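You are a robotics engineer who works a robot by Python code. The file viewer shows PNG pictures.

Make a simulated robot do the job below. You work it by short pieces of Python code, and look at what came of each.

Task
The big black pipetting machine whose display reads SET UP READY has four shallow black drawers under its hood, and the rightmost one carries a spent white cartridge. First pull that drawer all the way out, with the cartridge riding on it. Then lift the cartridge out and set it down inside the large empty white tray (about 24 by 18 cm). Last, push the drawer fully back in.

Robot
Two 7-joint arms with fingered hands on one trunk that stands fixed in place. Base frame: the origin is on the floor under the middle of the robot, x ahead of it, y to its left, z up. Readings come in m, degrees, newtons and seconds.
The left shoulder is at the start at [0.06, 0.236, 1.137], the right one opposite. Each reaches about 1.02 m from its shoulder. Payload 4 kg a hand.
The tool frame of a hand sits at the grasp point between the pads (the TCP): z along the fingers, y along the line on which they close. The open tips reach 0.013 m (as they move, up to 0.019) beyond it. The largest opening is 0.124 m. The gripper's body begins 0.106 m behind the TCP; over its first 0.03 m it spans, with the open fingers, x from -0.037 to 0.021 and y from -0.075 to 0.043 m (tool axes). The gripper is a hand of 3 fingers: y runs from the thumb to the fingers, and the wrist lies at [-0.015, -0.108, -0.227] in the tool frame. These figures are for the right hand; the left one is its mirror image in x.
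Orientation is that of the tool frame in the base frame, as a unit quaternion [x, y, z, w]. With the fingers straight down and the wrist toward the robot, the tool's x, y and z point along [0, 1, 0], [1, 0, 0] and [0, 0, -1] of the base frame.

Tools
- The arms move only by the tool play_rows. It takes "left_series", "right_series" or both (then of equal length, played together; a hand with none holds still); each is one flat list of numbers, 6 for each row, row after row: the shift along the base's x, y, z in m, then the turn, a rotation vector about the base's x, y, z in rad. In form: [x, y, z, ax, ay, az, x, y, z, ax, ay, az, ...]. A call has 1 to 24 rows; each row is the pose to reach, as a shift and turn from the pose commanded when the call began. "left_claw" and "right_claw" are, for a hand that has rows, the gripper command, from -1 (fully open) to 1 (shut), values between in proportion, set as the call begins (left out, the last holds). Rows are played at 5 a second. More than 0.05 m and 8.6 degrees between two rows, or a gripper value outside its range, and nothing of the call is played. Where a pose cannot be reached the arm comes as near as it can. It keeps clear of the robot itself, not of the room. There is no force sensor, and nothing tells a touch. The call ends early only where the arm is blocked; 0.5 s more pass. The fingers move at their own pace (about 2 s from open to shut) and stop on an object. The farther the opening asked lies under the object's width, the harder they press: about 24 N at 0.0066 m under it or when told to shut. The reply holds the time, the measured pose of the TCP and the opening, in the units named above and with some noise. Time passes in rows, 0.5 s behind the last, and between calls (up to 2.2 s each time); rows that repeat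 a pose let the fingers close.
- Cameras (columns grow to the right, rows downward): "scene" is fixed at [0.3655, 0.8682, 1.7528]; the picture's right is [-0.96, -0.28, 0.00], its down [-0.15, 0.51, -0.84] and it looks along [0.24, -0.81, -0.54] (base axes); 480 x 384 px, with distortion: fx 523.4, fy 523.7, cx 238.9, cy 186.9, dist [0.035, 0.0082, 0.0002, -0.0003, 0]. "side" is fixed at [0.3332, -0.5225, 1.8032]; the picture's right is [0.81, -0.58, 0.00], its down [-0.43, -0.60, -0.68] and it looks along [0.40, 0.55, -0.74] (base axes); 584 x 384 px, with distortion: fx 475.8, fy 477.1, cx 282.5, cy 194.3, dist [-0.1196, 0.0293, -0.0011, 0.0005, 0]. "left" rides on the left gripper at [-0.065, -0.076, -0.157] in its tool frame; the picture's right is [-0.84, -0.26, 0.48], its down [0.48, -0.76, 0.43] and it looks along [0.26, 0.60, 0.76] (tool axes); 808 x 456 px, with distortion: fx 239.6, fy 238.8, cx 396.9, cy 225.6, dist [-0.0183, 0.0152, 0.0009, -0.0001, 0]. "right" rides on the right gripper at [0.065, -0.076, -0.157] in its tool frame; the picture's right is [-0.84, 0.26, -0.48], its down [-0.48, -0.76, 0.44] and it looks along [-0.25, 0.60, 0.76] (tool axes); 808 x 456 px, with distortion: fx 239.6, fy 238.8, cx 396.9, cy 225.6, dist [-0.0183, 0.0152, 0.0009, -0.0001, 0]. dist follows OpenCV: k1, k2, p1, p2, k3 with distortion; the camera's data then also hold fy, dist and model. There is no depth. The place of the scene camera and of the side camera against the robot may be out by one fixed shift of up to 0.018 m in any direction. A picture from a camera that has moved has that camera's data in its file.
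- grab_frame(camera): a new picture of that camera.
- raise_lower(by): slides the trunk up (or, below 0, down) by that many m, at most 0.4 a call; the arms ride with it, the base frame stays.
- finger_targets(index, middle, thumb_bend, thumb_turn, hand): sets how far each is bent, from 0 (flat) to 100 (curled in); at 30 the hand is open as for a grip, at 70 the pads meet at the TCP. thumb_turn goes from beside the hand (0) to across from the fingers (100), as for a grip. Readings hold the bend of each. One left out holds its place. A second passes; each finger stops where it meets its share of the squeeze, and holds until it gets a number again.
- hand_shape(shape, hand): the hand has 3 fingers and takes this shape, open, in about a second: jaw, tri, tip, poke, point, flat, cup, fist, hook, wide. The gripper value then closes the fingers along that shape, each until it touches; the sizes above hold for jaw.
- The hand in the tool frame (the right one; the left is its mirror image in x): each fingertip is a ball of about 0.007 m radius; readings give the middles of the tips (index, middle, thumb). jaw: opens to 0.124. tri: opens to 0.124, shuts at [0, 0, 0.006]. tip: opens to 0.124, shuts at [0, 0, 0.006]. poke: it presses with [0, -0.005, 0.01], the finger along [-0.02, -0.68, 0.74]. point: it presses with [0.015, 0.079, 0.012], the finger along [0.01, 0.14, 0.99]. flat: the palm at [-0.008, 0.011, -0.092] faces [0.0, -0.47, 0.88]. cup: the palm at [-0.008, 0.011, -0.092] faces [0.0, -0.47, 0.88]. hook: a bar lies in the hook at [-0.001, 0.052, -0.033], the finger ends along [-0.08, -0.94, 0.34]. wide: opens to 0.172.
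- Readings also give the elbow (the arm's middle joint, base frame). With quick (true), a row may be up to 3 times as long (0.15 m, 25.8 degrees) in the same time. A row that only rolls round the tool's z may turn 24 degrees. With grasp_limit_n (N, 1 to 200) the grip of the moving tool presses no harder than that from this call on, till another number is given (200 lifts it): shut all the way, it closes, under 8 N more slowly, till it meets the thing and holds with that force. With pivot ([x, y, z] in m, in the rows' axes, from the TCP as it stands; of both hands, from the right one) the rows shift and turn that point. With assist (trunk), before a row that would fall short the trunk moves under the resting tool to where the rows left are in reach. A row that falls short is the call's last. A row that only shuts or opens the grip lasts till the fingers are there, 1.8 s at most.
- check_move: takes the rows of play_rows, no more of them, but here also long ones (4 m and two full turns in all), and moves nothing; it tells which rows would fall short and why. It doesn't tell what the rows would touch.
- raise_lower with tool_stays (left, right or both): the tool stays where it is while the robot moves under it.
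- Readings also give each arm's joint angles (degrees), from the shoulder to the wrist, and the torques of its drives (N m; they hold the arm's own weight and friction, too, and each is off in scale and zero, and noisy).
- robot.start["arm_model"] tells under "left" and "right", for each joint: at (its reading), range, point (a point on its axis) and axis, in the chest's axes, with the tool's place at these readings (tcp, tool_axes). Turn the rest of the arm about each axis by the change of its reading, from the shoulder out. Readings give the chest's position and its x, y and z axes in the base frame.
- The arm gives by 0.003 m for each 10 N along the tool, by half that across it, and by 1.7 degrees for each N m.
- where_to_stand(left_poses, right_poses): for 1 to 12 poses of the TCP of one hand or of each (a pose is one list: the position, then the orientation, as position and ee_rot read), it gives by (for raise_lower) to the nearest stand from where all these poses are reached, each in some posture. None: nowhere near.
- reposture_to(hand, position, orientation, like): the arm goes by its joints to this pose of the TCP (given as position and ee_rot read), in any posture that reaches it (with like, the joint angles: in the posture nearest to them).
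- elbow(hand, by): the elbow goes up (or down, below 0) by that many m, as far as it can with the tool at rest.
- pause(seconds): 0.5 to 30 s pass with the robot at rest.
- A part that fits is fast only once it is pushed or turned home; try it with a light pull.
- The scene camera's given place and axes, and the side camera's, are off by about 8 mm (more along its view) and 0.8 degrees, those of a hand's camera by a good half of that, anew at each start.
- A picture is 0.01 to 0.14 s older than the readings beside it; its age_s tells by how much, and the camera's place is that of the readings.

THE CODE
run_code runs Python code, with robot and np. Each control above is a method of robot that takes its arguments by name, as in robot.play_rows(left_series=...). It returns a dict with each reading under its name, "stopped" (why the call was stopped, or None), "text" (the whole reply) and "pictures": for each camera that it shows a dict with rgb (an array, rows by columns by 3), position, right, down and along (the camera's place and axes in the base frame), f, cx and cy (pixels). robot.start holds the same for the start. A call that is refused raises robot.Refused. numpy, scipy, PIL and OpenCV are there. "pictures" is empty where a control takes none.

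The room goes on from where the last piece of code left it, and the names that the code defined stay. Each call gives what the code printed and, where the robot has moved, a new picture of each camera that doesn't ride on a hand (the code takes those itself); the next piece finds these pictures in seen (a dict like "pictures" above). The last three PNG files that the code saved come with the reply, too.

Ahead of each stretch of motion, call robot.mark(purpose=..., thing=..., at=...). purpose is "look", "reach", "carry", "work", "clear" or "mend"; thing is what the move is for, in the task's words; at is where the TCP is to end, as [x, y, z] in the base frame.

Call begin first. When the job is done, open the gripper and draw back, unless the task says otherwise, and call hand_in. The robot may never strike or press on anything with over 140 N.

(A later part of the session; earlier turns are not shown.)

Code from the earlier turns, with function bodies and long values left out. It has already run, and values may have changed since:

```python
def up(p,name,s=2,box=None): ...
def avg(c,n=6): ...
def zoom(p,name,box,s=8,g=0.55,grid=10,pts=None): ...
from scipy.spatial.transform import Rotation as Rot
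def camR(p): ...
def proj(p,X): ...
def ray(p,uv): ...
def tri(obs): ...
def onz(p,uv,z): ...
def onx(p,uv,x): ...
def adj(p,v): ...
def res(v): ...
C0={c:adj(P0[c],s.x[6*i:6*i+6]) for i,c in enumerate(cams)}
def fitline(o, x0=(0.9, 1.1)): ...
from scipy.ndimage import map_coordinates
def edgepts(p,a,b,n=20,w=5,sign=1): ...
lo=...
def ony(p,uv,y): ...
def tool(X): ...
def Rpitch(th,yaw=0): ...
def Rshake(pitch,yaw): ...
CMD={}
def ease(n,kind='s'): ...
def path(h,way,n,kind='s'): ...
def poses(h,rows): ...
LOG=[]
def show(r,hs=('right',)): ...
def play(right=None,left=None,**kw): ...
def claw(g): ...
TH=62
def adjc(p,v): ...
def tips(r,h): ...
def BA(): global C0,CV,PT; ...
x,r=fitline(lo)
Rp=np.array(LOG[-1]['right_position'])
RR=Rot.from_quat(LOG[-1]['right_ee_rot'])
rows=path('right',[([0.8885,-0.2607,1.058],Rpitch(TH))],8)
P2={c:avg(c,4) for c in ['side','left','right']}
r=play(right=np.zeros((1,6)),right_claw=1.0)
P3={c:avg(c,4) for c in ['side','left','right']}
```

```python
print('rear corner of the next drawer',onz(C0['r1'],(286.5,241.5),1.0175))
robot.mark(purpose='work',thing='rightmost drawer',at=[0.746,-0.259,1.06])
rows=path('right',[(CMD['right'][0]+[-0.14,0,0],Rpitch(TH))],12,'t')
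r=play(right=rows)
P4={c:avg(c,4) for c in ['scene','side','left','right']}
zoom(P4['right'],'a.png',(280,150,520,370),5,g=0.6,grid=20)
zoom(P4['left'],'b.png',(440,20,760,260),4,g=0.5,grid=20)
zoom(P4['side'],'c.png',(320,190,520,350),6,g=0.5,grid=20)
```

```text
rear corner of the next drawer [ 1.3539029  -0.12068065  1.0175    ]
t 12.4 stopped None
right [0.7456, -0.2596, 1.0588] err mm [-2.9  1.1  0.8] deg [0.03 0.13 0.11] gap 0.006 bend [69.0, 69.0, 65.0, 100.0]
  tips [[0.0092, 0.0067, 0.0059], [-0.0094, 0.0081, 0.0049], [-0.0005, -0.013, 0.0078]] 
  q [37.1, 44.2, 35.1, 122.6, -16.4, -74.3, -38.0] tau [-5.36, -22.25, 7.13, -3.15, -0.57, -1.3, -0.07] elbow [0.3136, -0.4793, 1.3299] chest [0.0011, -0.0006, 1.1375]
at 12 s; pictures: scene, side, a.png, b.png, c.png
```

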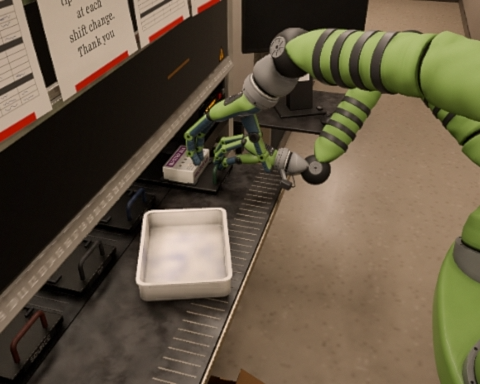

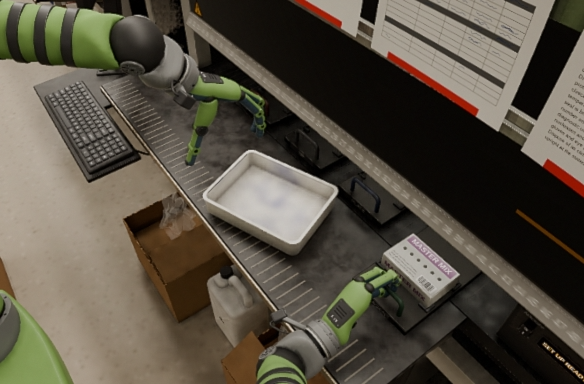

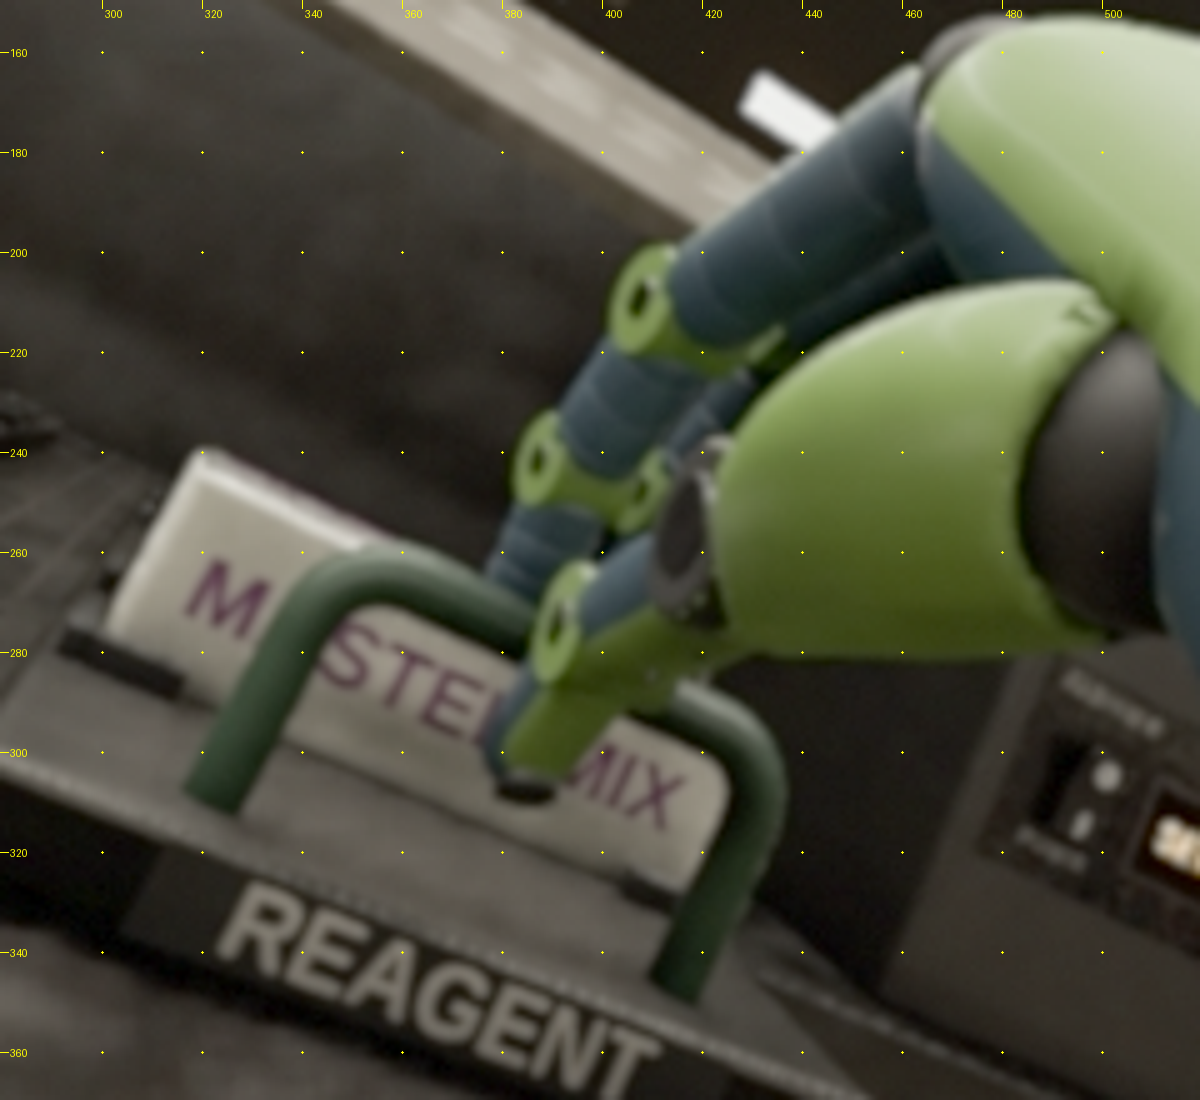

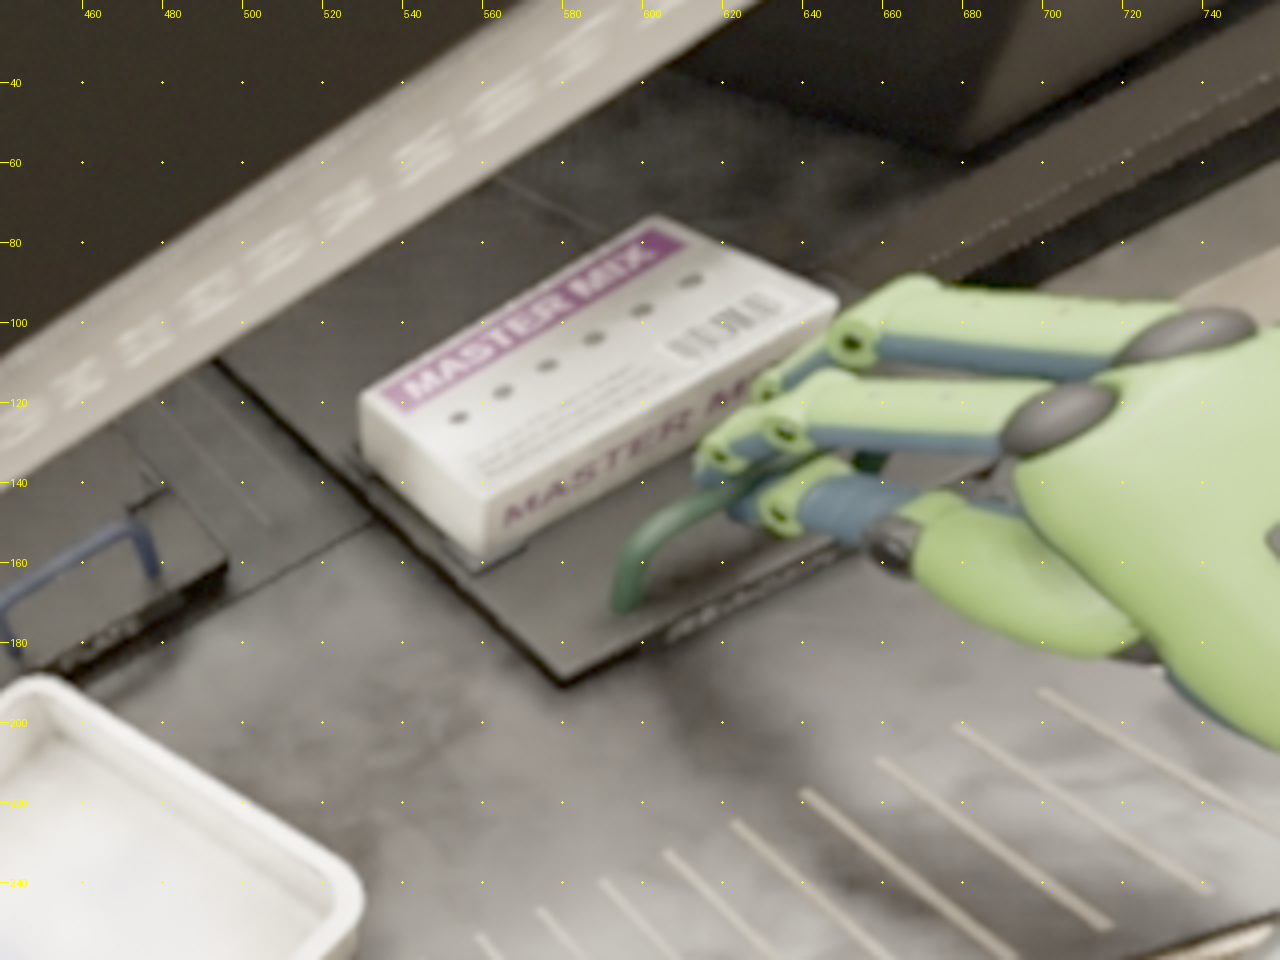

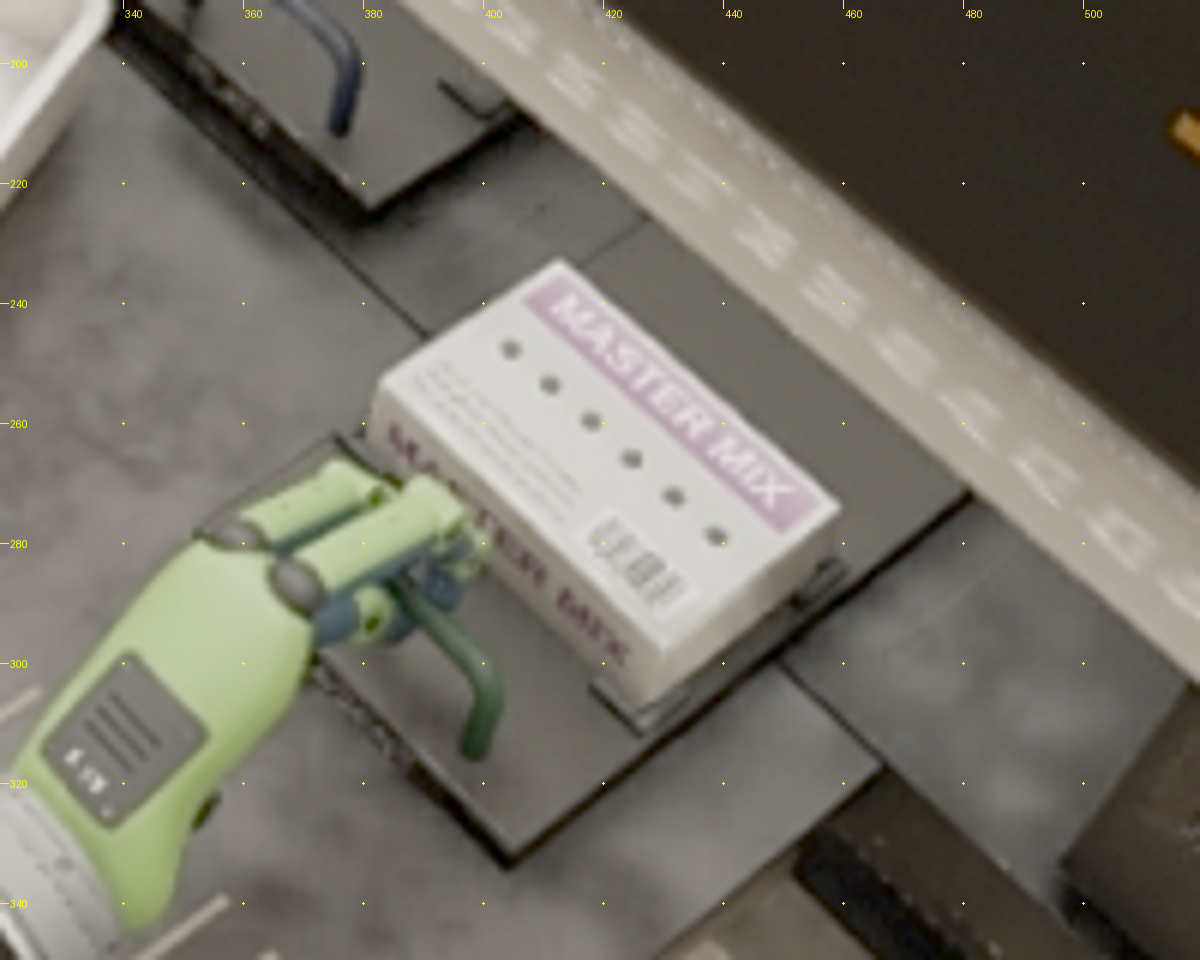

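```python
def fk(h,q,chest):
    m=robot.start['arm_model'][h]
    pts=[np.array(p,float) for p in m['point']];ax=[np.array(a,float) for a in m['axis']];tcp=np.array(m['tcp'],float)
    for i in range(7):
        R=Rot.from_rotvec(ax[i]/np.linalg.norm(ax[i])*np.radians(q[i]-m['at'][i]))
        for j in range(i+1,7):
            pts[j]=pts[i]+R.apply(pts[j]-pts[i]);ax[j]=R.apply(ax[j])
        tcp=pts[i]+R.apply(tcp-pts[i])
    J=np.array([np.cross(ax[i],tcp-pts[i]) for i in range(7)])
    return tcp+chest,J,np.array(pts)+chest
def dF(h,r,r0):
    _,J,_=fk(h,r[h+'_joint angles'],np.array(r['chest position']))
    d=np.array(r[h+'_joint torques'])-np.array(r0[h+'_joint torques'])
    return np.linalg.lstsq(J,d,rcond=None)[0]
robot.mark(purpose='work',thing='rightmost drawer',at=[0.65,-0.259,1.06])
prev=LOG[-1]
for step,n in [(0.045,4),(0.018,2),(0.018,2),(0.018,2),(0.018,2)]:
    rows=path('right',[(CMD['right'][0]+[-step,0,0],Rpitch(TH))],n,'l')
    r=play(right=rows)
    F=dF('right',r,prev);ex=r['right_position'][0]-CMD['right'][0][0]
    print('travel',round(0.8885-CMD['right'][0][0],3),'dF',F.round(1),'ex',round(ex,4))
    if r['stopped'] or F[0]<-5 or ex>-0.0003 or r['right_finger_gap']>0.011 or r['right_finger_gap']<0.003: break
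    prev=r
P5={c:avg(c,4) for c in ['scene','side','left','right']}
zoom(P5['right'],'a.png',(280,150,520,370),5,g=0.6,grid=20)
zoom(P5['side'],'c.png',(290,210,490,384),6,g=0.5,grid=20)
```

```text
t 13.6 stopped None
right [0.7013, -0.26, 1.0592] err mm [-2.2  0.7  1.2] deg [0.07 0.17 0.04] gap 0.0066 bend [69.0, 69.0, 65.0, 100.0]
  tips [[0.0097, 0.0071, 0.006], [-0.0094, 0.0081, 0.0049], [-0.0005, -0.013, 0.0078]] 
  q [39.0, 41.4, 34.8, 130.3, -16.9, -79.2, -37.7] tau [-4.58, -19.66, 5.65, -1.4, -0.51, -0.79, -0.01] elbow [0.2963, -0.4852, 1.3412] chest [0.0007, -0.0006, 1.1375]
travel 0.185 dF [-1.5  0.6 -4.3] ex -0.0022
t 14.5 stopped None
right [0.683, -0.2599, 1.0604] err mm [-2.5  0.8  2.4] deg [-0.03  0.13 -0.11] gap 0.0071 bend [69.0, 69.0, 65.0, 100.0]
  tips [[0.0097, 0.0071, 0.006], [-0.0094, 0.0071, 0.0052], [0.0004, -0.0129, 0.0088]] 
  q [40.4, 40.5, 35.7, 133.2, -17.1, -80.7, -38.2] tau [-5.95, -20.26, 7.12, -1.57, -1.02, -1.18, 0.13] elbow [0.2914, -0.4873, 1.3462] chest [0.0025, -0.0022, 1.1362]
travel 0.203 dF [0.4 1.5 2.1] ex -0.0025
t 15.4 stopped None
right [0.6648, -0.2599, 1.0588] err mm [-2.7  0.8  0.8] deg [0.07 0.17 0.04] gap 0.0071 bend [69.0, 69.0, 65.0, 100.0]
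  tips [[0.01, 0.0076, 0.0043], [-0.0092, 0.008, 0.0045], [0.0004, -0.0129, 0.0088]] 
  q [41.2, 39.4, 35.5, 136.1, -17.5, -82.5, -38.0] tau [-5.18, -20.7, 6.86, -2.35, -1.22, -1.77, 0.07] elbow [0.284, -0.4894, 1.3494] chest [0.0025, -0.0022, 1.1362]
travel 0.221 dF [ 0.4 -1.4  0.7] ex -0.0027
t 16.2 stopped None
right [0.6477, -0.2604, 1.0597] err mm [-1.8  0.3  1.7] deg [0.03 0.13 0.11] gap 0.0071 bend [69.0, 69.0, 65.0, 100.0]
  tips [[0.01, 0.0076, 0.0043], [-0.0092, 0.008, 0.0045], [0.0004, -0.0129, 0.0088]] 
  q [41.9, 38.5, 35.2, 139.1, -18.0, -84.7, -38.1] tau [-4.41, -19.76, 5.85, -1.37, -0.69, -1.33, -0.01] elbow [0.2783, -0.4914, 1.353] chest [0.0024, -0.0021, 1.1362]
travel 0.239 dF [-1.6 -0.4 -2.2] ex -0.0018
t 17.7 stopped None
right [0.6308, -0.2598, 1.0599] err mm [-0.7  0.9  1.9] deg [-0.03  0.27 -0.11] gap 0.0072 bend [69.0, 69.0, 65.0, 100.0]
  tips [[0.01, 0.0076, 0.0043], [-0.0092, 0.008, 0.0045], [0.0004, -0.0129, 0.0088]] 
  q [42.4, 37.6, 35.0, 141.9, -18.3, -86.6, -38.1] tau [-5.4, -19.21, 6.96, -0.9, -1.44, -1.41, 0.14] elbow [0.2751, -0.4895, 1.3566] chest [0.0024, -0.0024, 1.1362]
travel 0.257 dF [0.1 2.1 0.4] ex -0.0007
at 18 s; pictures: scene, side, a.png, c.png
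```

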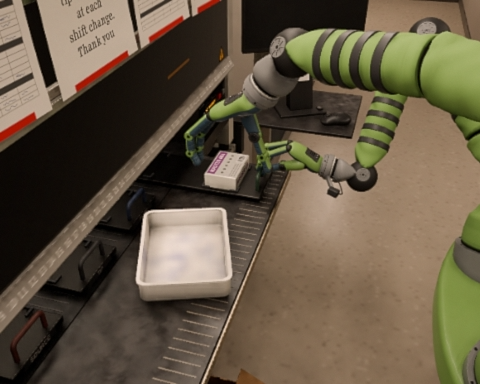

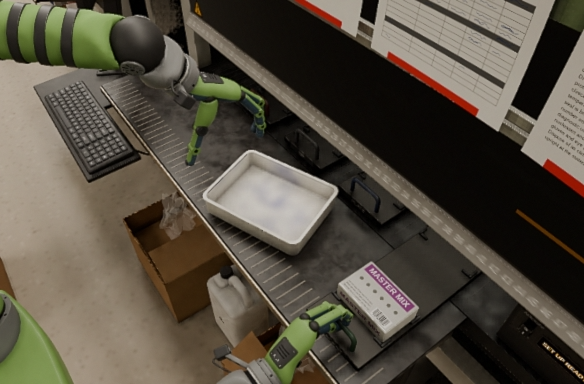

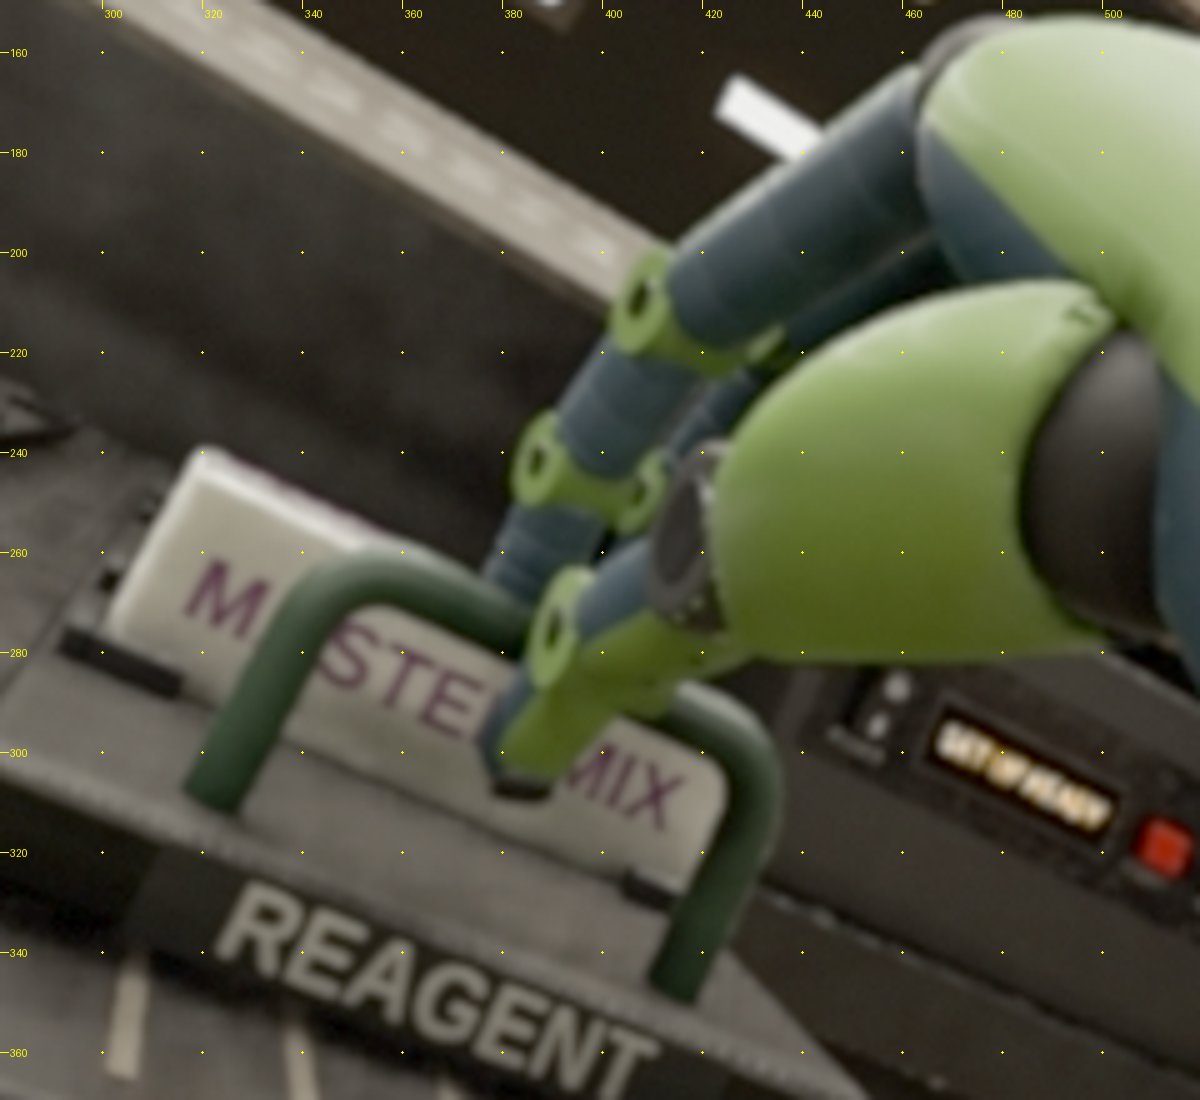

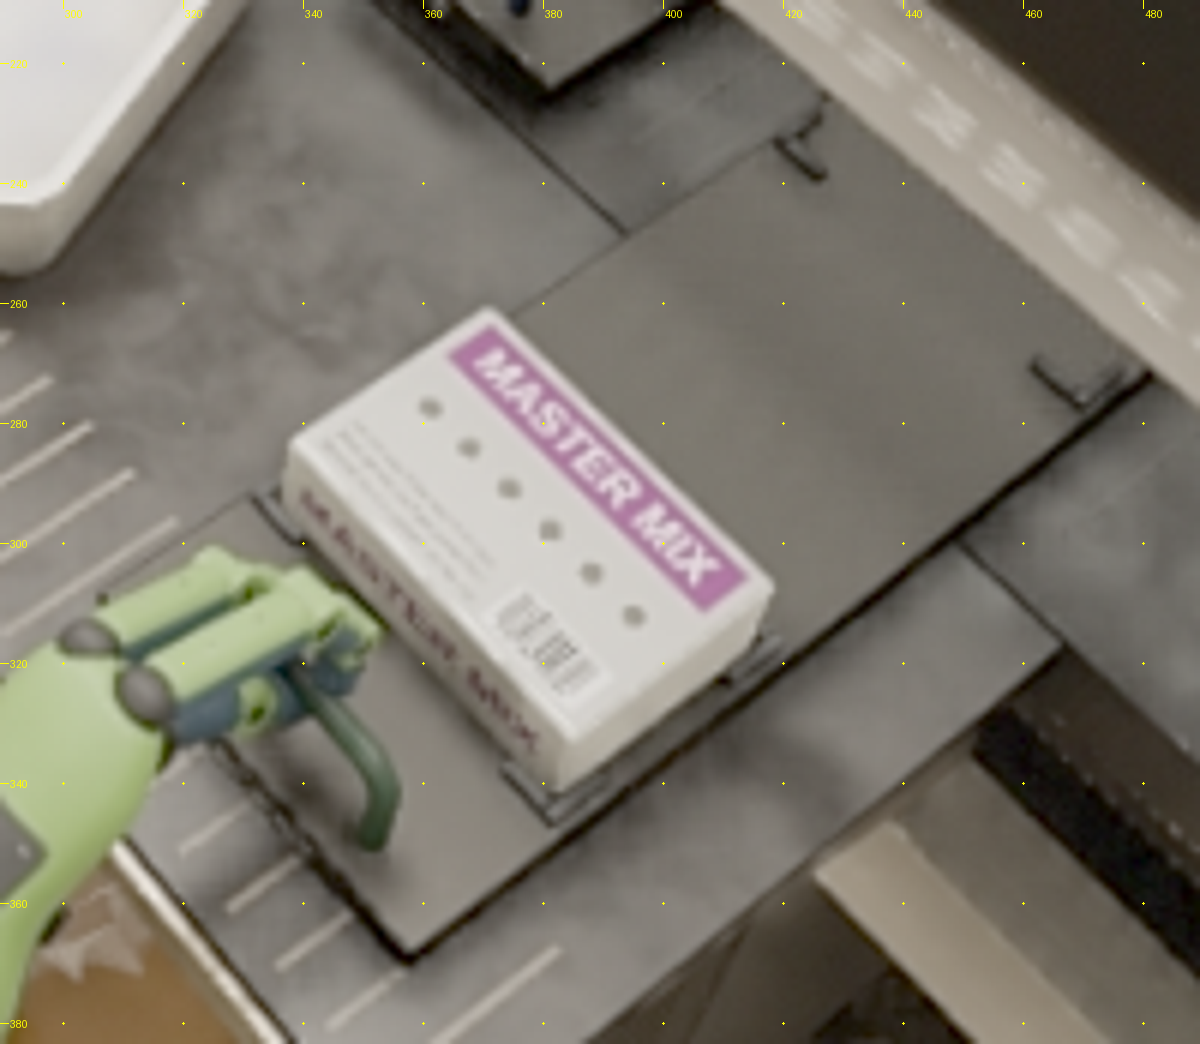

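```python
p0,R0=CMD['right']
for th in (62,40,30,22):
    out=[]
    for dx in (0.018,0.036,0.054,0.072,0.09,0.11):
        rows=np.array([np.r_[-0.005,0,0,(Rpitch(th)*R0.inv()).as_rotvec()],np.r_[-dx,0,0,(Rpitch(th)*R0.inv()).as_rotvec()]])
        t=robot.check_move(right_series=rows.ravel().tolist())['text']
        out.append('ok' if t.startswith('every row') else 'NO')
    print(th,out)
print(t)
zoom(P5['right'],'a.png',(0,100,500,456),3,g=0.45,grid=20)
zoom(P5['left'],'b.png',(440,20,808,330),4,g=0.45,grid=20)
```

```text
62 ['ok', 'NO', 'NO', 'NO', 'NO', 'NO']
40 ['ok', 'ok', 'NO', 'NO', 'NO', 'NO']
30 ['ok', 'ok', 'ok', 'ok', 'NO', 'NO']
22 ['ok', 'ok', 'ok', 'ok', 'ok', 'NO']
right hand would fall short: row 2 (row 2: joint 4 at its end (1 is at the shoulder); short by 0.007 m and 0.0 degrees; the last pose is in reach with the trunk moved by -0.05 m; with assist the robot looks for a place from which the rows are in reach)
right fingertips at the last pose, as now bent (base frame): [[0.527, -0.25, 1.058], [0.528, -0.269, 1.058], [0.51, -0.26, 1.046]]
at 18 s; pictures: scene, side, a.png, b.png
```

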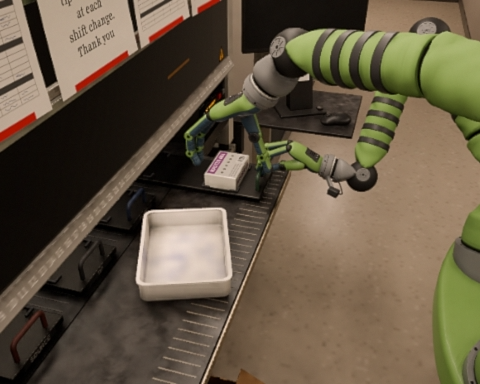

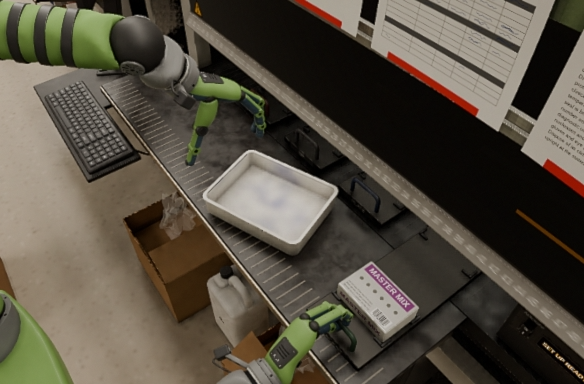

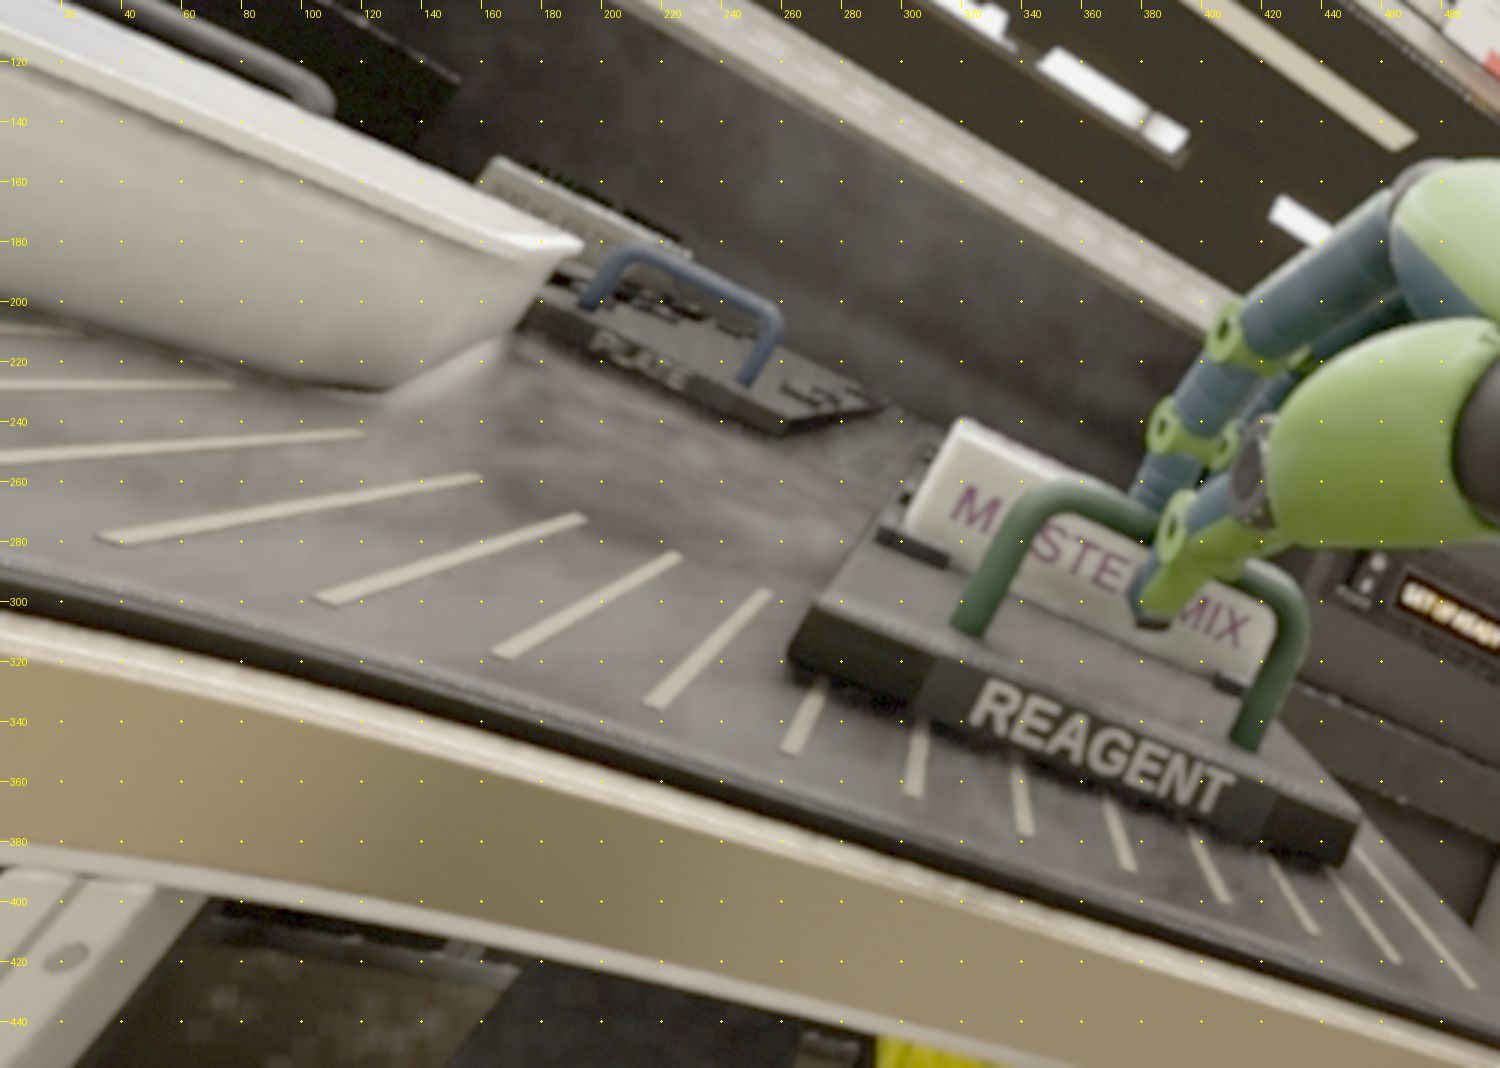

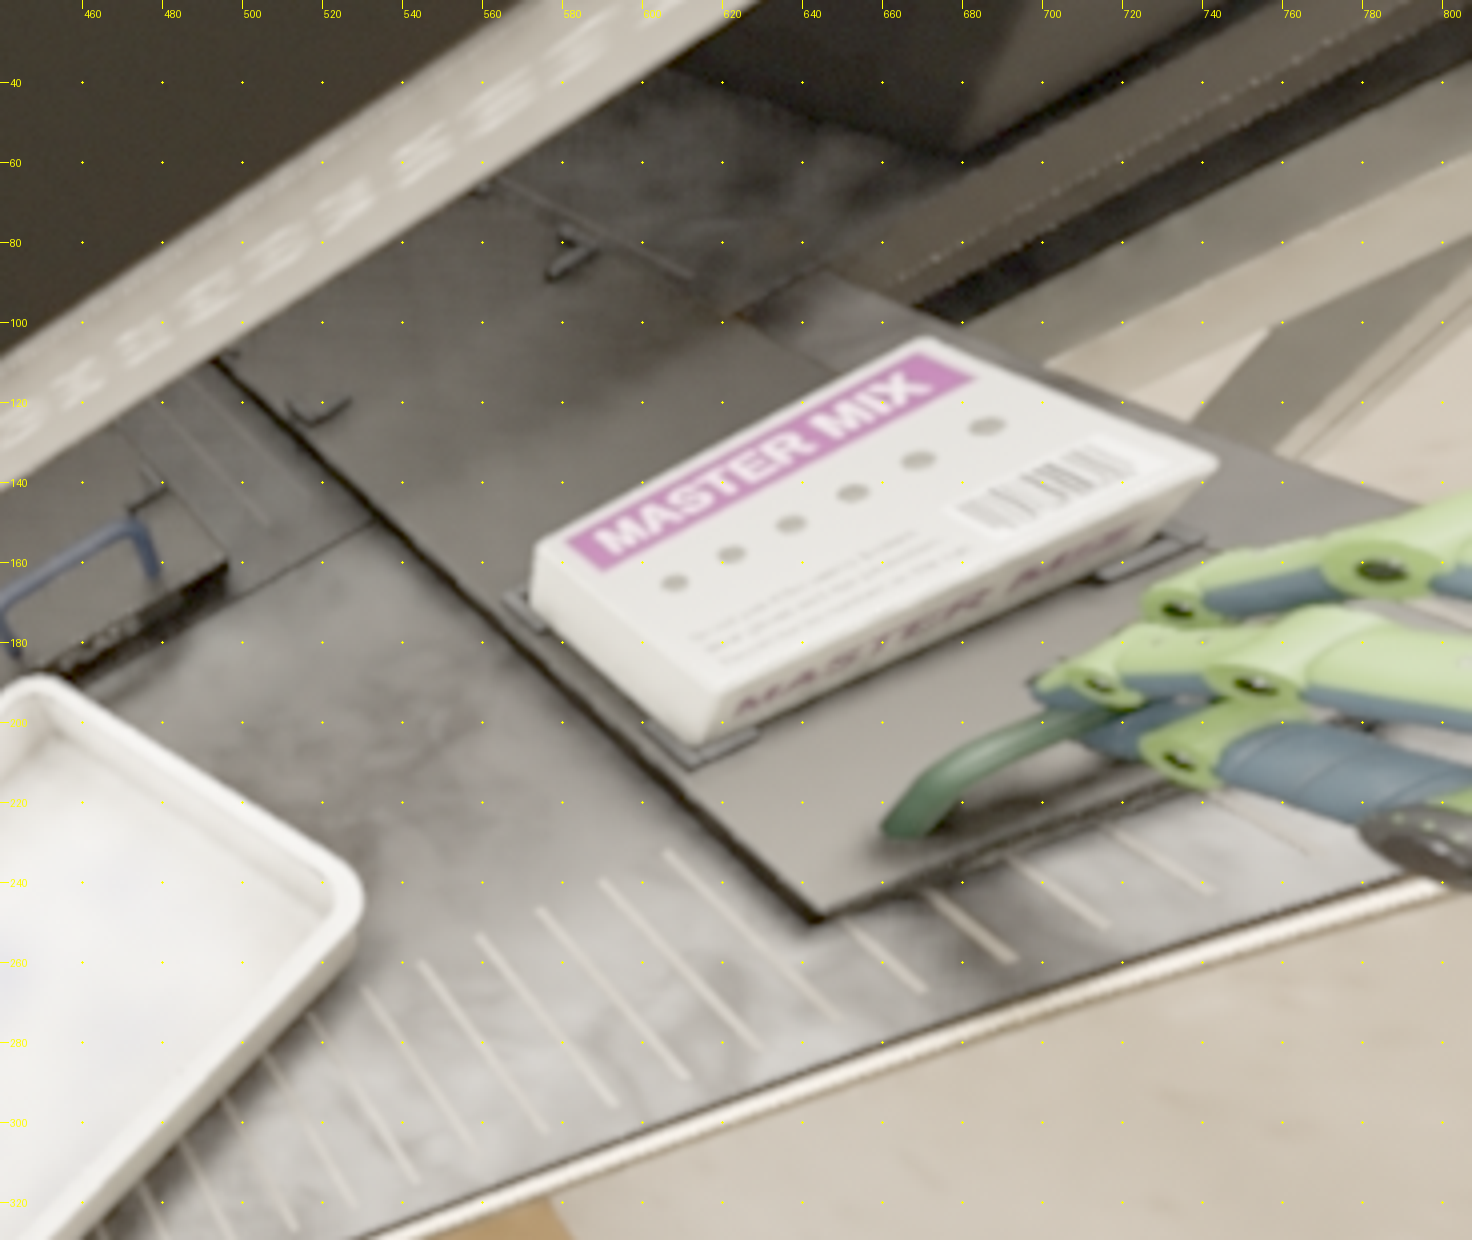

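```python
prev=LOG[-1]
rows=path('right',[(CMD['right'][0]+[-0.012,0,0],Rpitch(TH))],2,'l')
r=play(right=rows)
print('travel',round(0.8885-CMD['right'][0][0],3),'dF',dF('right',r,prev).round(1))
P6={c:avg(c,4) for c in ['scene','side','left','right']}
zoom(P6['right'],'a.png',(280,150,520,370),5,g=0.6,grid=20)
zoom(P6['side'],'c.png',(290,210,490,384),6,g=0.5,grid=20)
def shift(pa,pb,cam,X,w=14):
    # shift along x of the patch round the 3D point X between two pictures of a still camera
    uv=proj(C0[cam],X)[0];d=(proj(C0[cam],np.array(X)+[0.001,0,0])[0]-uv)
    A=pa['rgb'].mean(2);B=pb['rgb'].mean(2);g=np.mgrid[-w:w+1,-w:w+1]
    a=map_coordinates(A,[g[0]+uv[1],g[1]+uv[0]],order=1);a=(a-a.mean())/a.std()
    best=[]
    for s_ in np.arange(-60,60,0.2):
        u2=proj(C0[cam],np.array(X)+[s_/1000,0,0])[0]
        b=map_coordinates(B,[g[0]+u2[1],g[1]+u2[0]],order=1);b=(b-b.mean())/b.std();best.append(((a*b).mean(),s_))
    return np.round(max(best),2)
print(shift(P5['side'],P6['side'],'side',[0.735,-0.26,1.06]),shift(P5['left'],P6['left'],'left',[0.735,-0.26,1.06]))
```

```text
t 18.6 stopped None
right [0.6187, -0.26, 1.0609] err mm [-0.8  0.7  2.9] deg [0.03 0.13 0.11] gap 0.0068 bend [69.0, 69.0, 65.0, 100.0]
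  tips [[0.01, 0.0076, 0.0043], [-0.0099, 0.0075, 0.0043], [0.0003, -0.0133, 0.0083]] 
  q [42.9, 37.0, 34.8, 143.8, -18.7, -88.0, -38.1] tau [-6.03, -18.61, 7.58, -0.76, -1.7, -1.38, 0.23] elbow [0.2666, -0.4915, 1.3617] chest [0.0025, -0.0024, 1.1362]
travel 0.269 dF [ 1.   1.5 -0.4]
[  0.98 -12.  ] [  0.98 -12.  ]
at 19 s; pictures: scene, side, a.png, c.png
```

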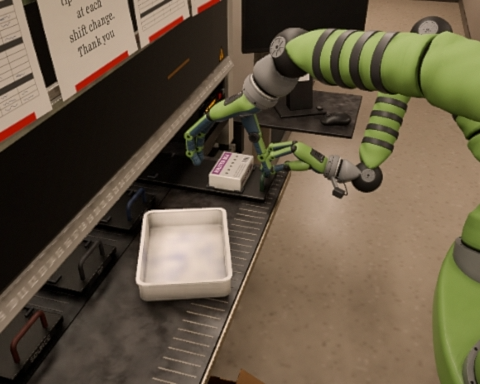

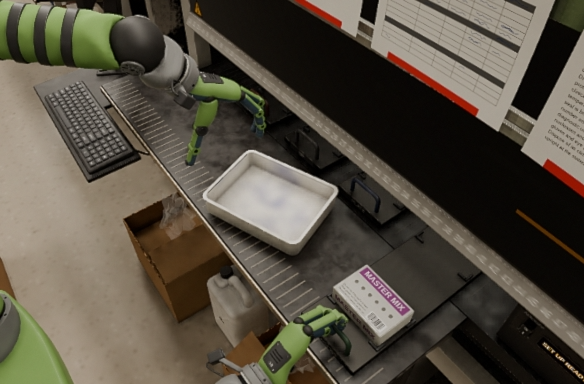

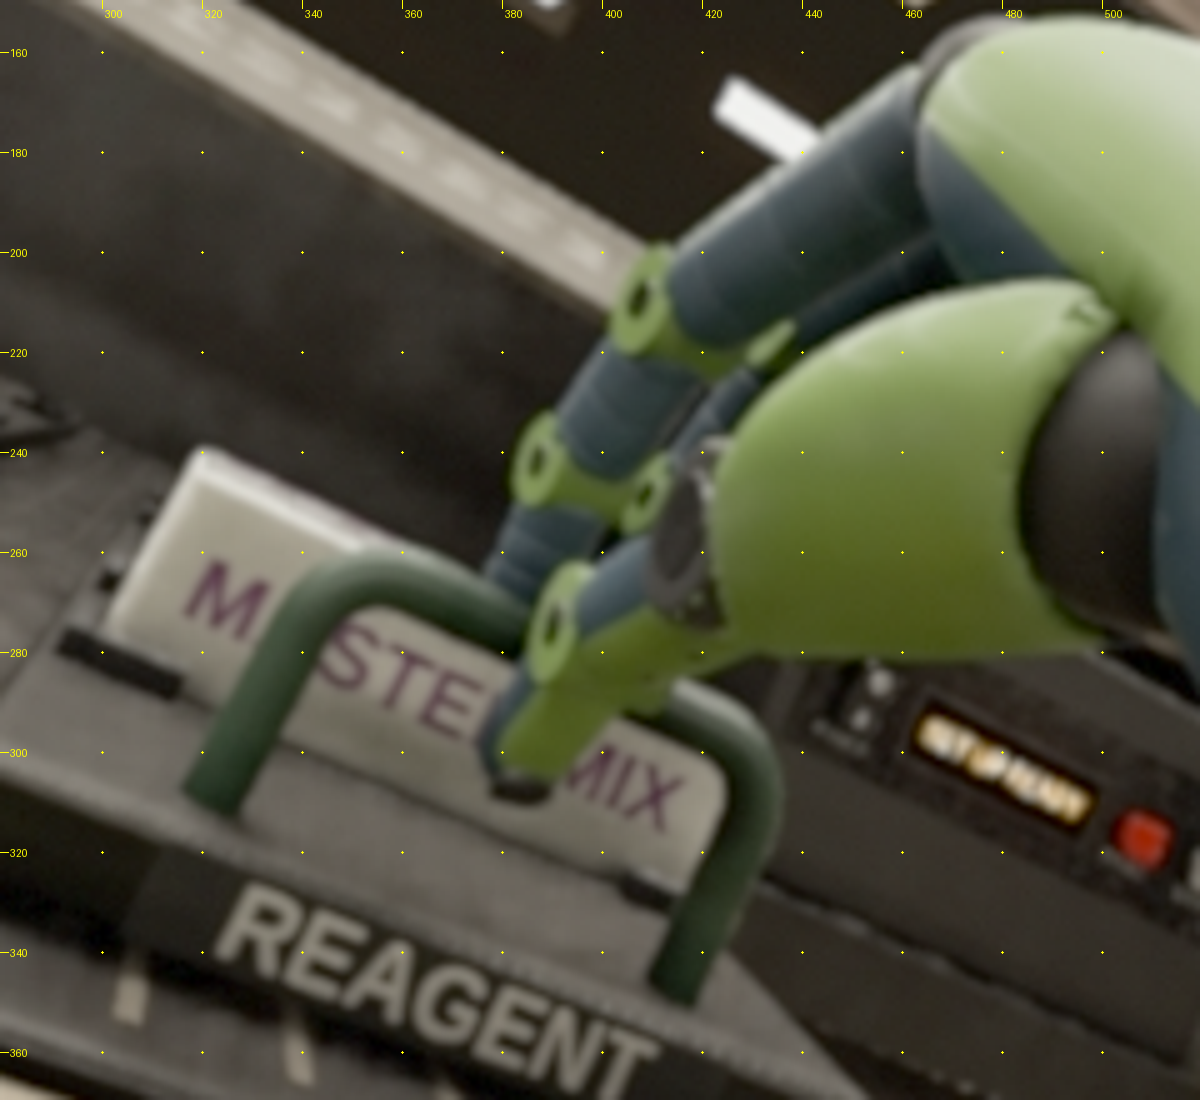

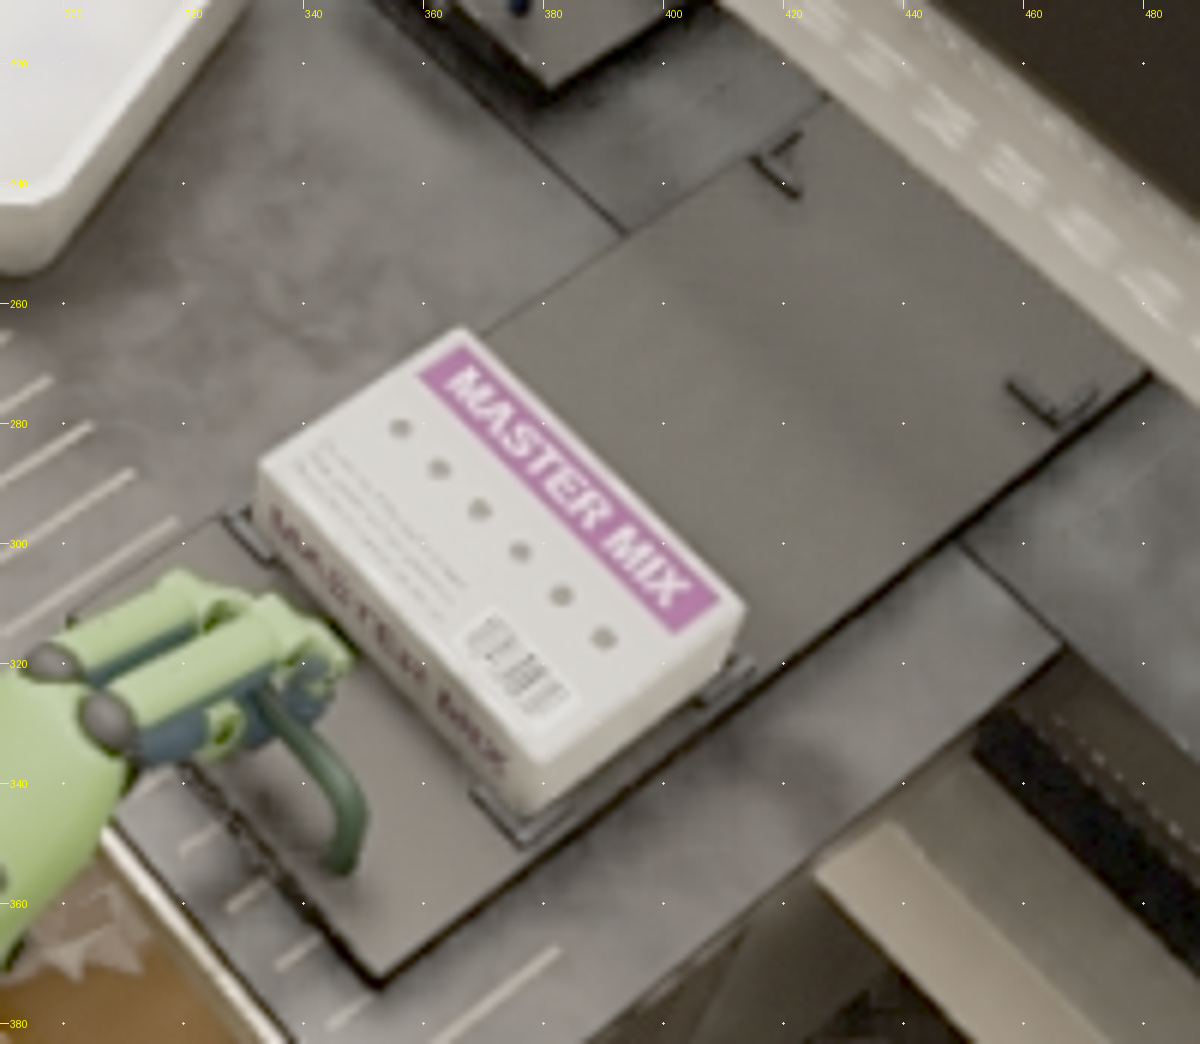

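```python
robot.mark(purpose='work',thing='rightmost drawer',at=[0.585,-0.26,1.06])
p0,R0=CMD['right'];n=8
e=ease(n,'t')
rows=np.array([np.r_[-0.012*s_**3,0,0,(Rpitch(62-32*s_)*R0.inv()).as_rotvec()] for s_ in e])
print(robot.check_move(right_series=rows.ravel().tolist())['text'])
r=play(right=rows)
P7={c:avg(c,4) for c in ['scene','side','left','right']}
print(shift(P6['side'],P7['side'],'side',[0.723,-0.26,1.06],10),shift(P6['left'],P7['left'],'left',[0.723,-0.26,1.06]))
zoom(P7['right'],'a.png',(280,150,520,370),5,g=0.6,grid=20)
zoom(P7['side'],'c.png',(290,210,490,384),6,g=0.5,grid=20)
```

```text
every row is in reach
right fingertips at the last pose, as now bent (base frame): [[0.614, -0.25, 1.059], [0.615, -0.27, 1.059], [0.598, -0.26, 1.046]]
t 20.7 stopped None
right [0.6108, -0.2589, 1.064] err mm [3.3 1.8 6. ] deg [-0.08 -0.74 -0.02] gap 0.0037 bend [66.0, 66.0, 74.0, 100.0]
  tips [[0.0092, 0.0114, 0.0071], [-0.0095, 0.0126, 0.0074], [-0.0002, -0.0071, 0.0079]] 
  q [39.3, 15.4, 40.5, 138.4, 16.6, -42.2, -40.7] tau [-2.76, -11.94, 3.41, 3.69, 0.57, 2.14, 0.01] elbow [0.1803, -0.4259, 1.4658] chest [0.0029, -0.0011, 1.1379]
[ 0.99 -2.6 ] [ 0.99 -2.4 ]
at 21 s; pictures: scene, side, a.png, c.png
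```

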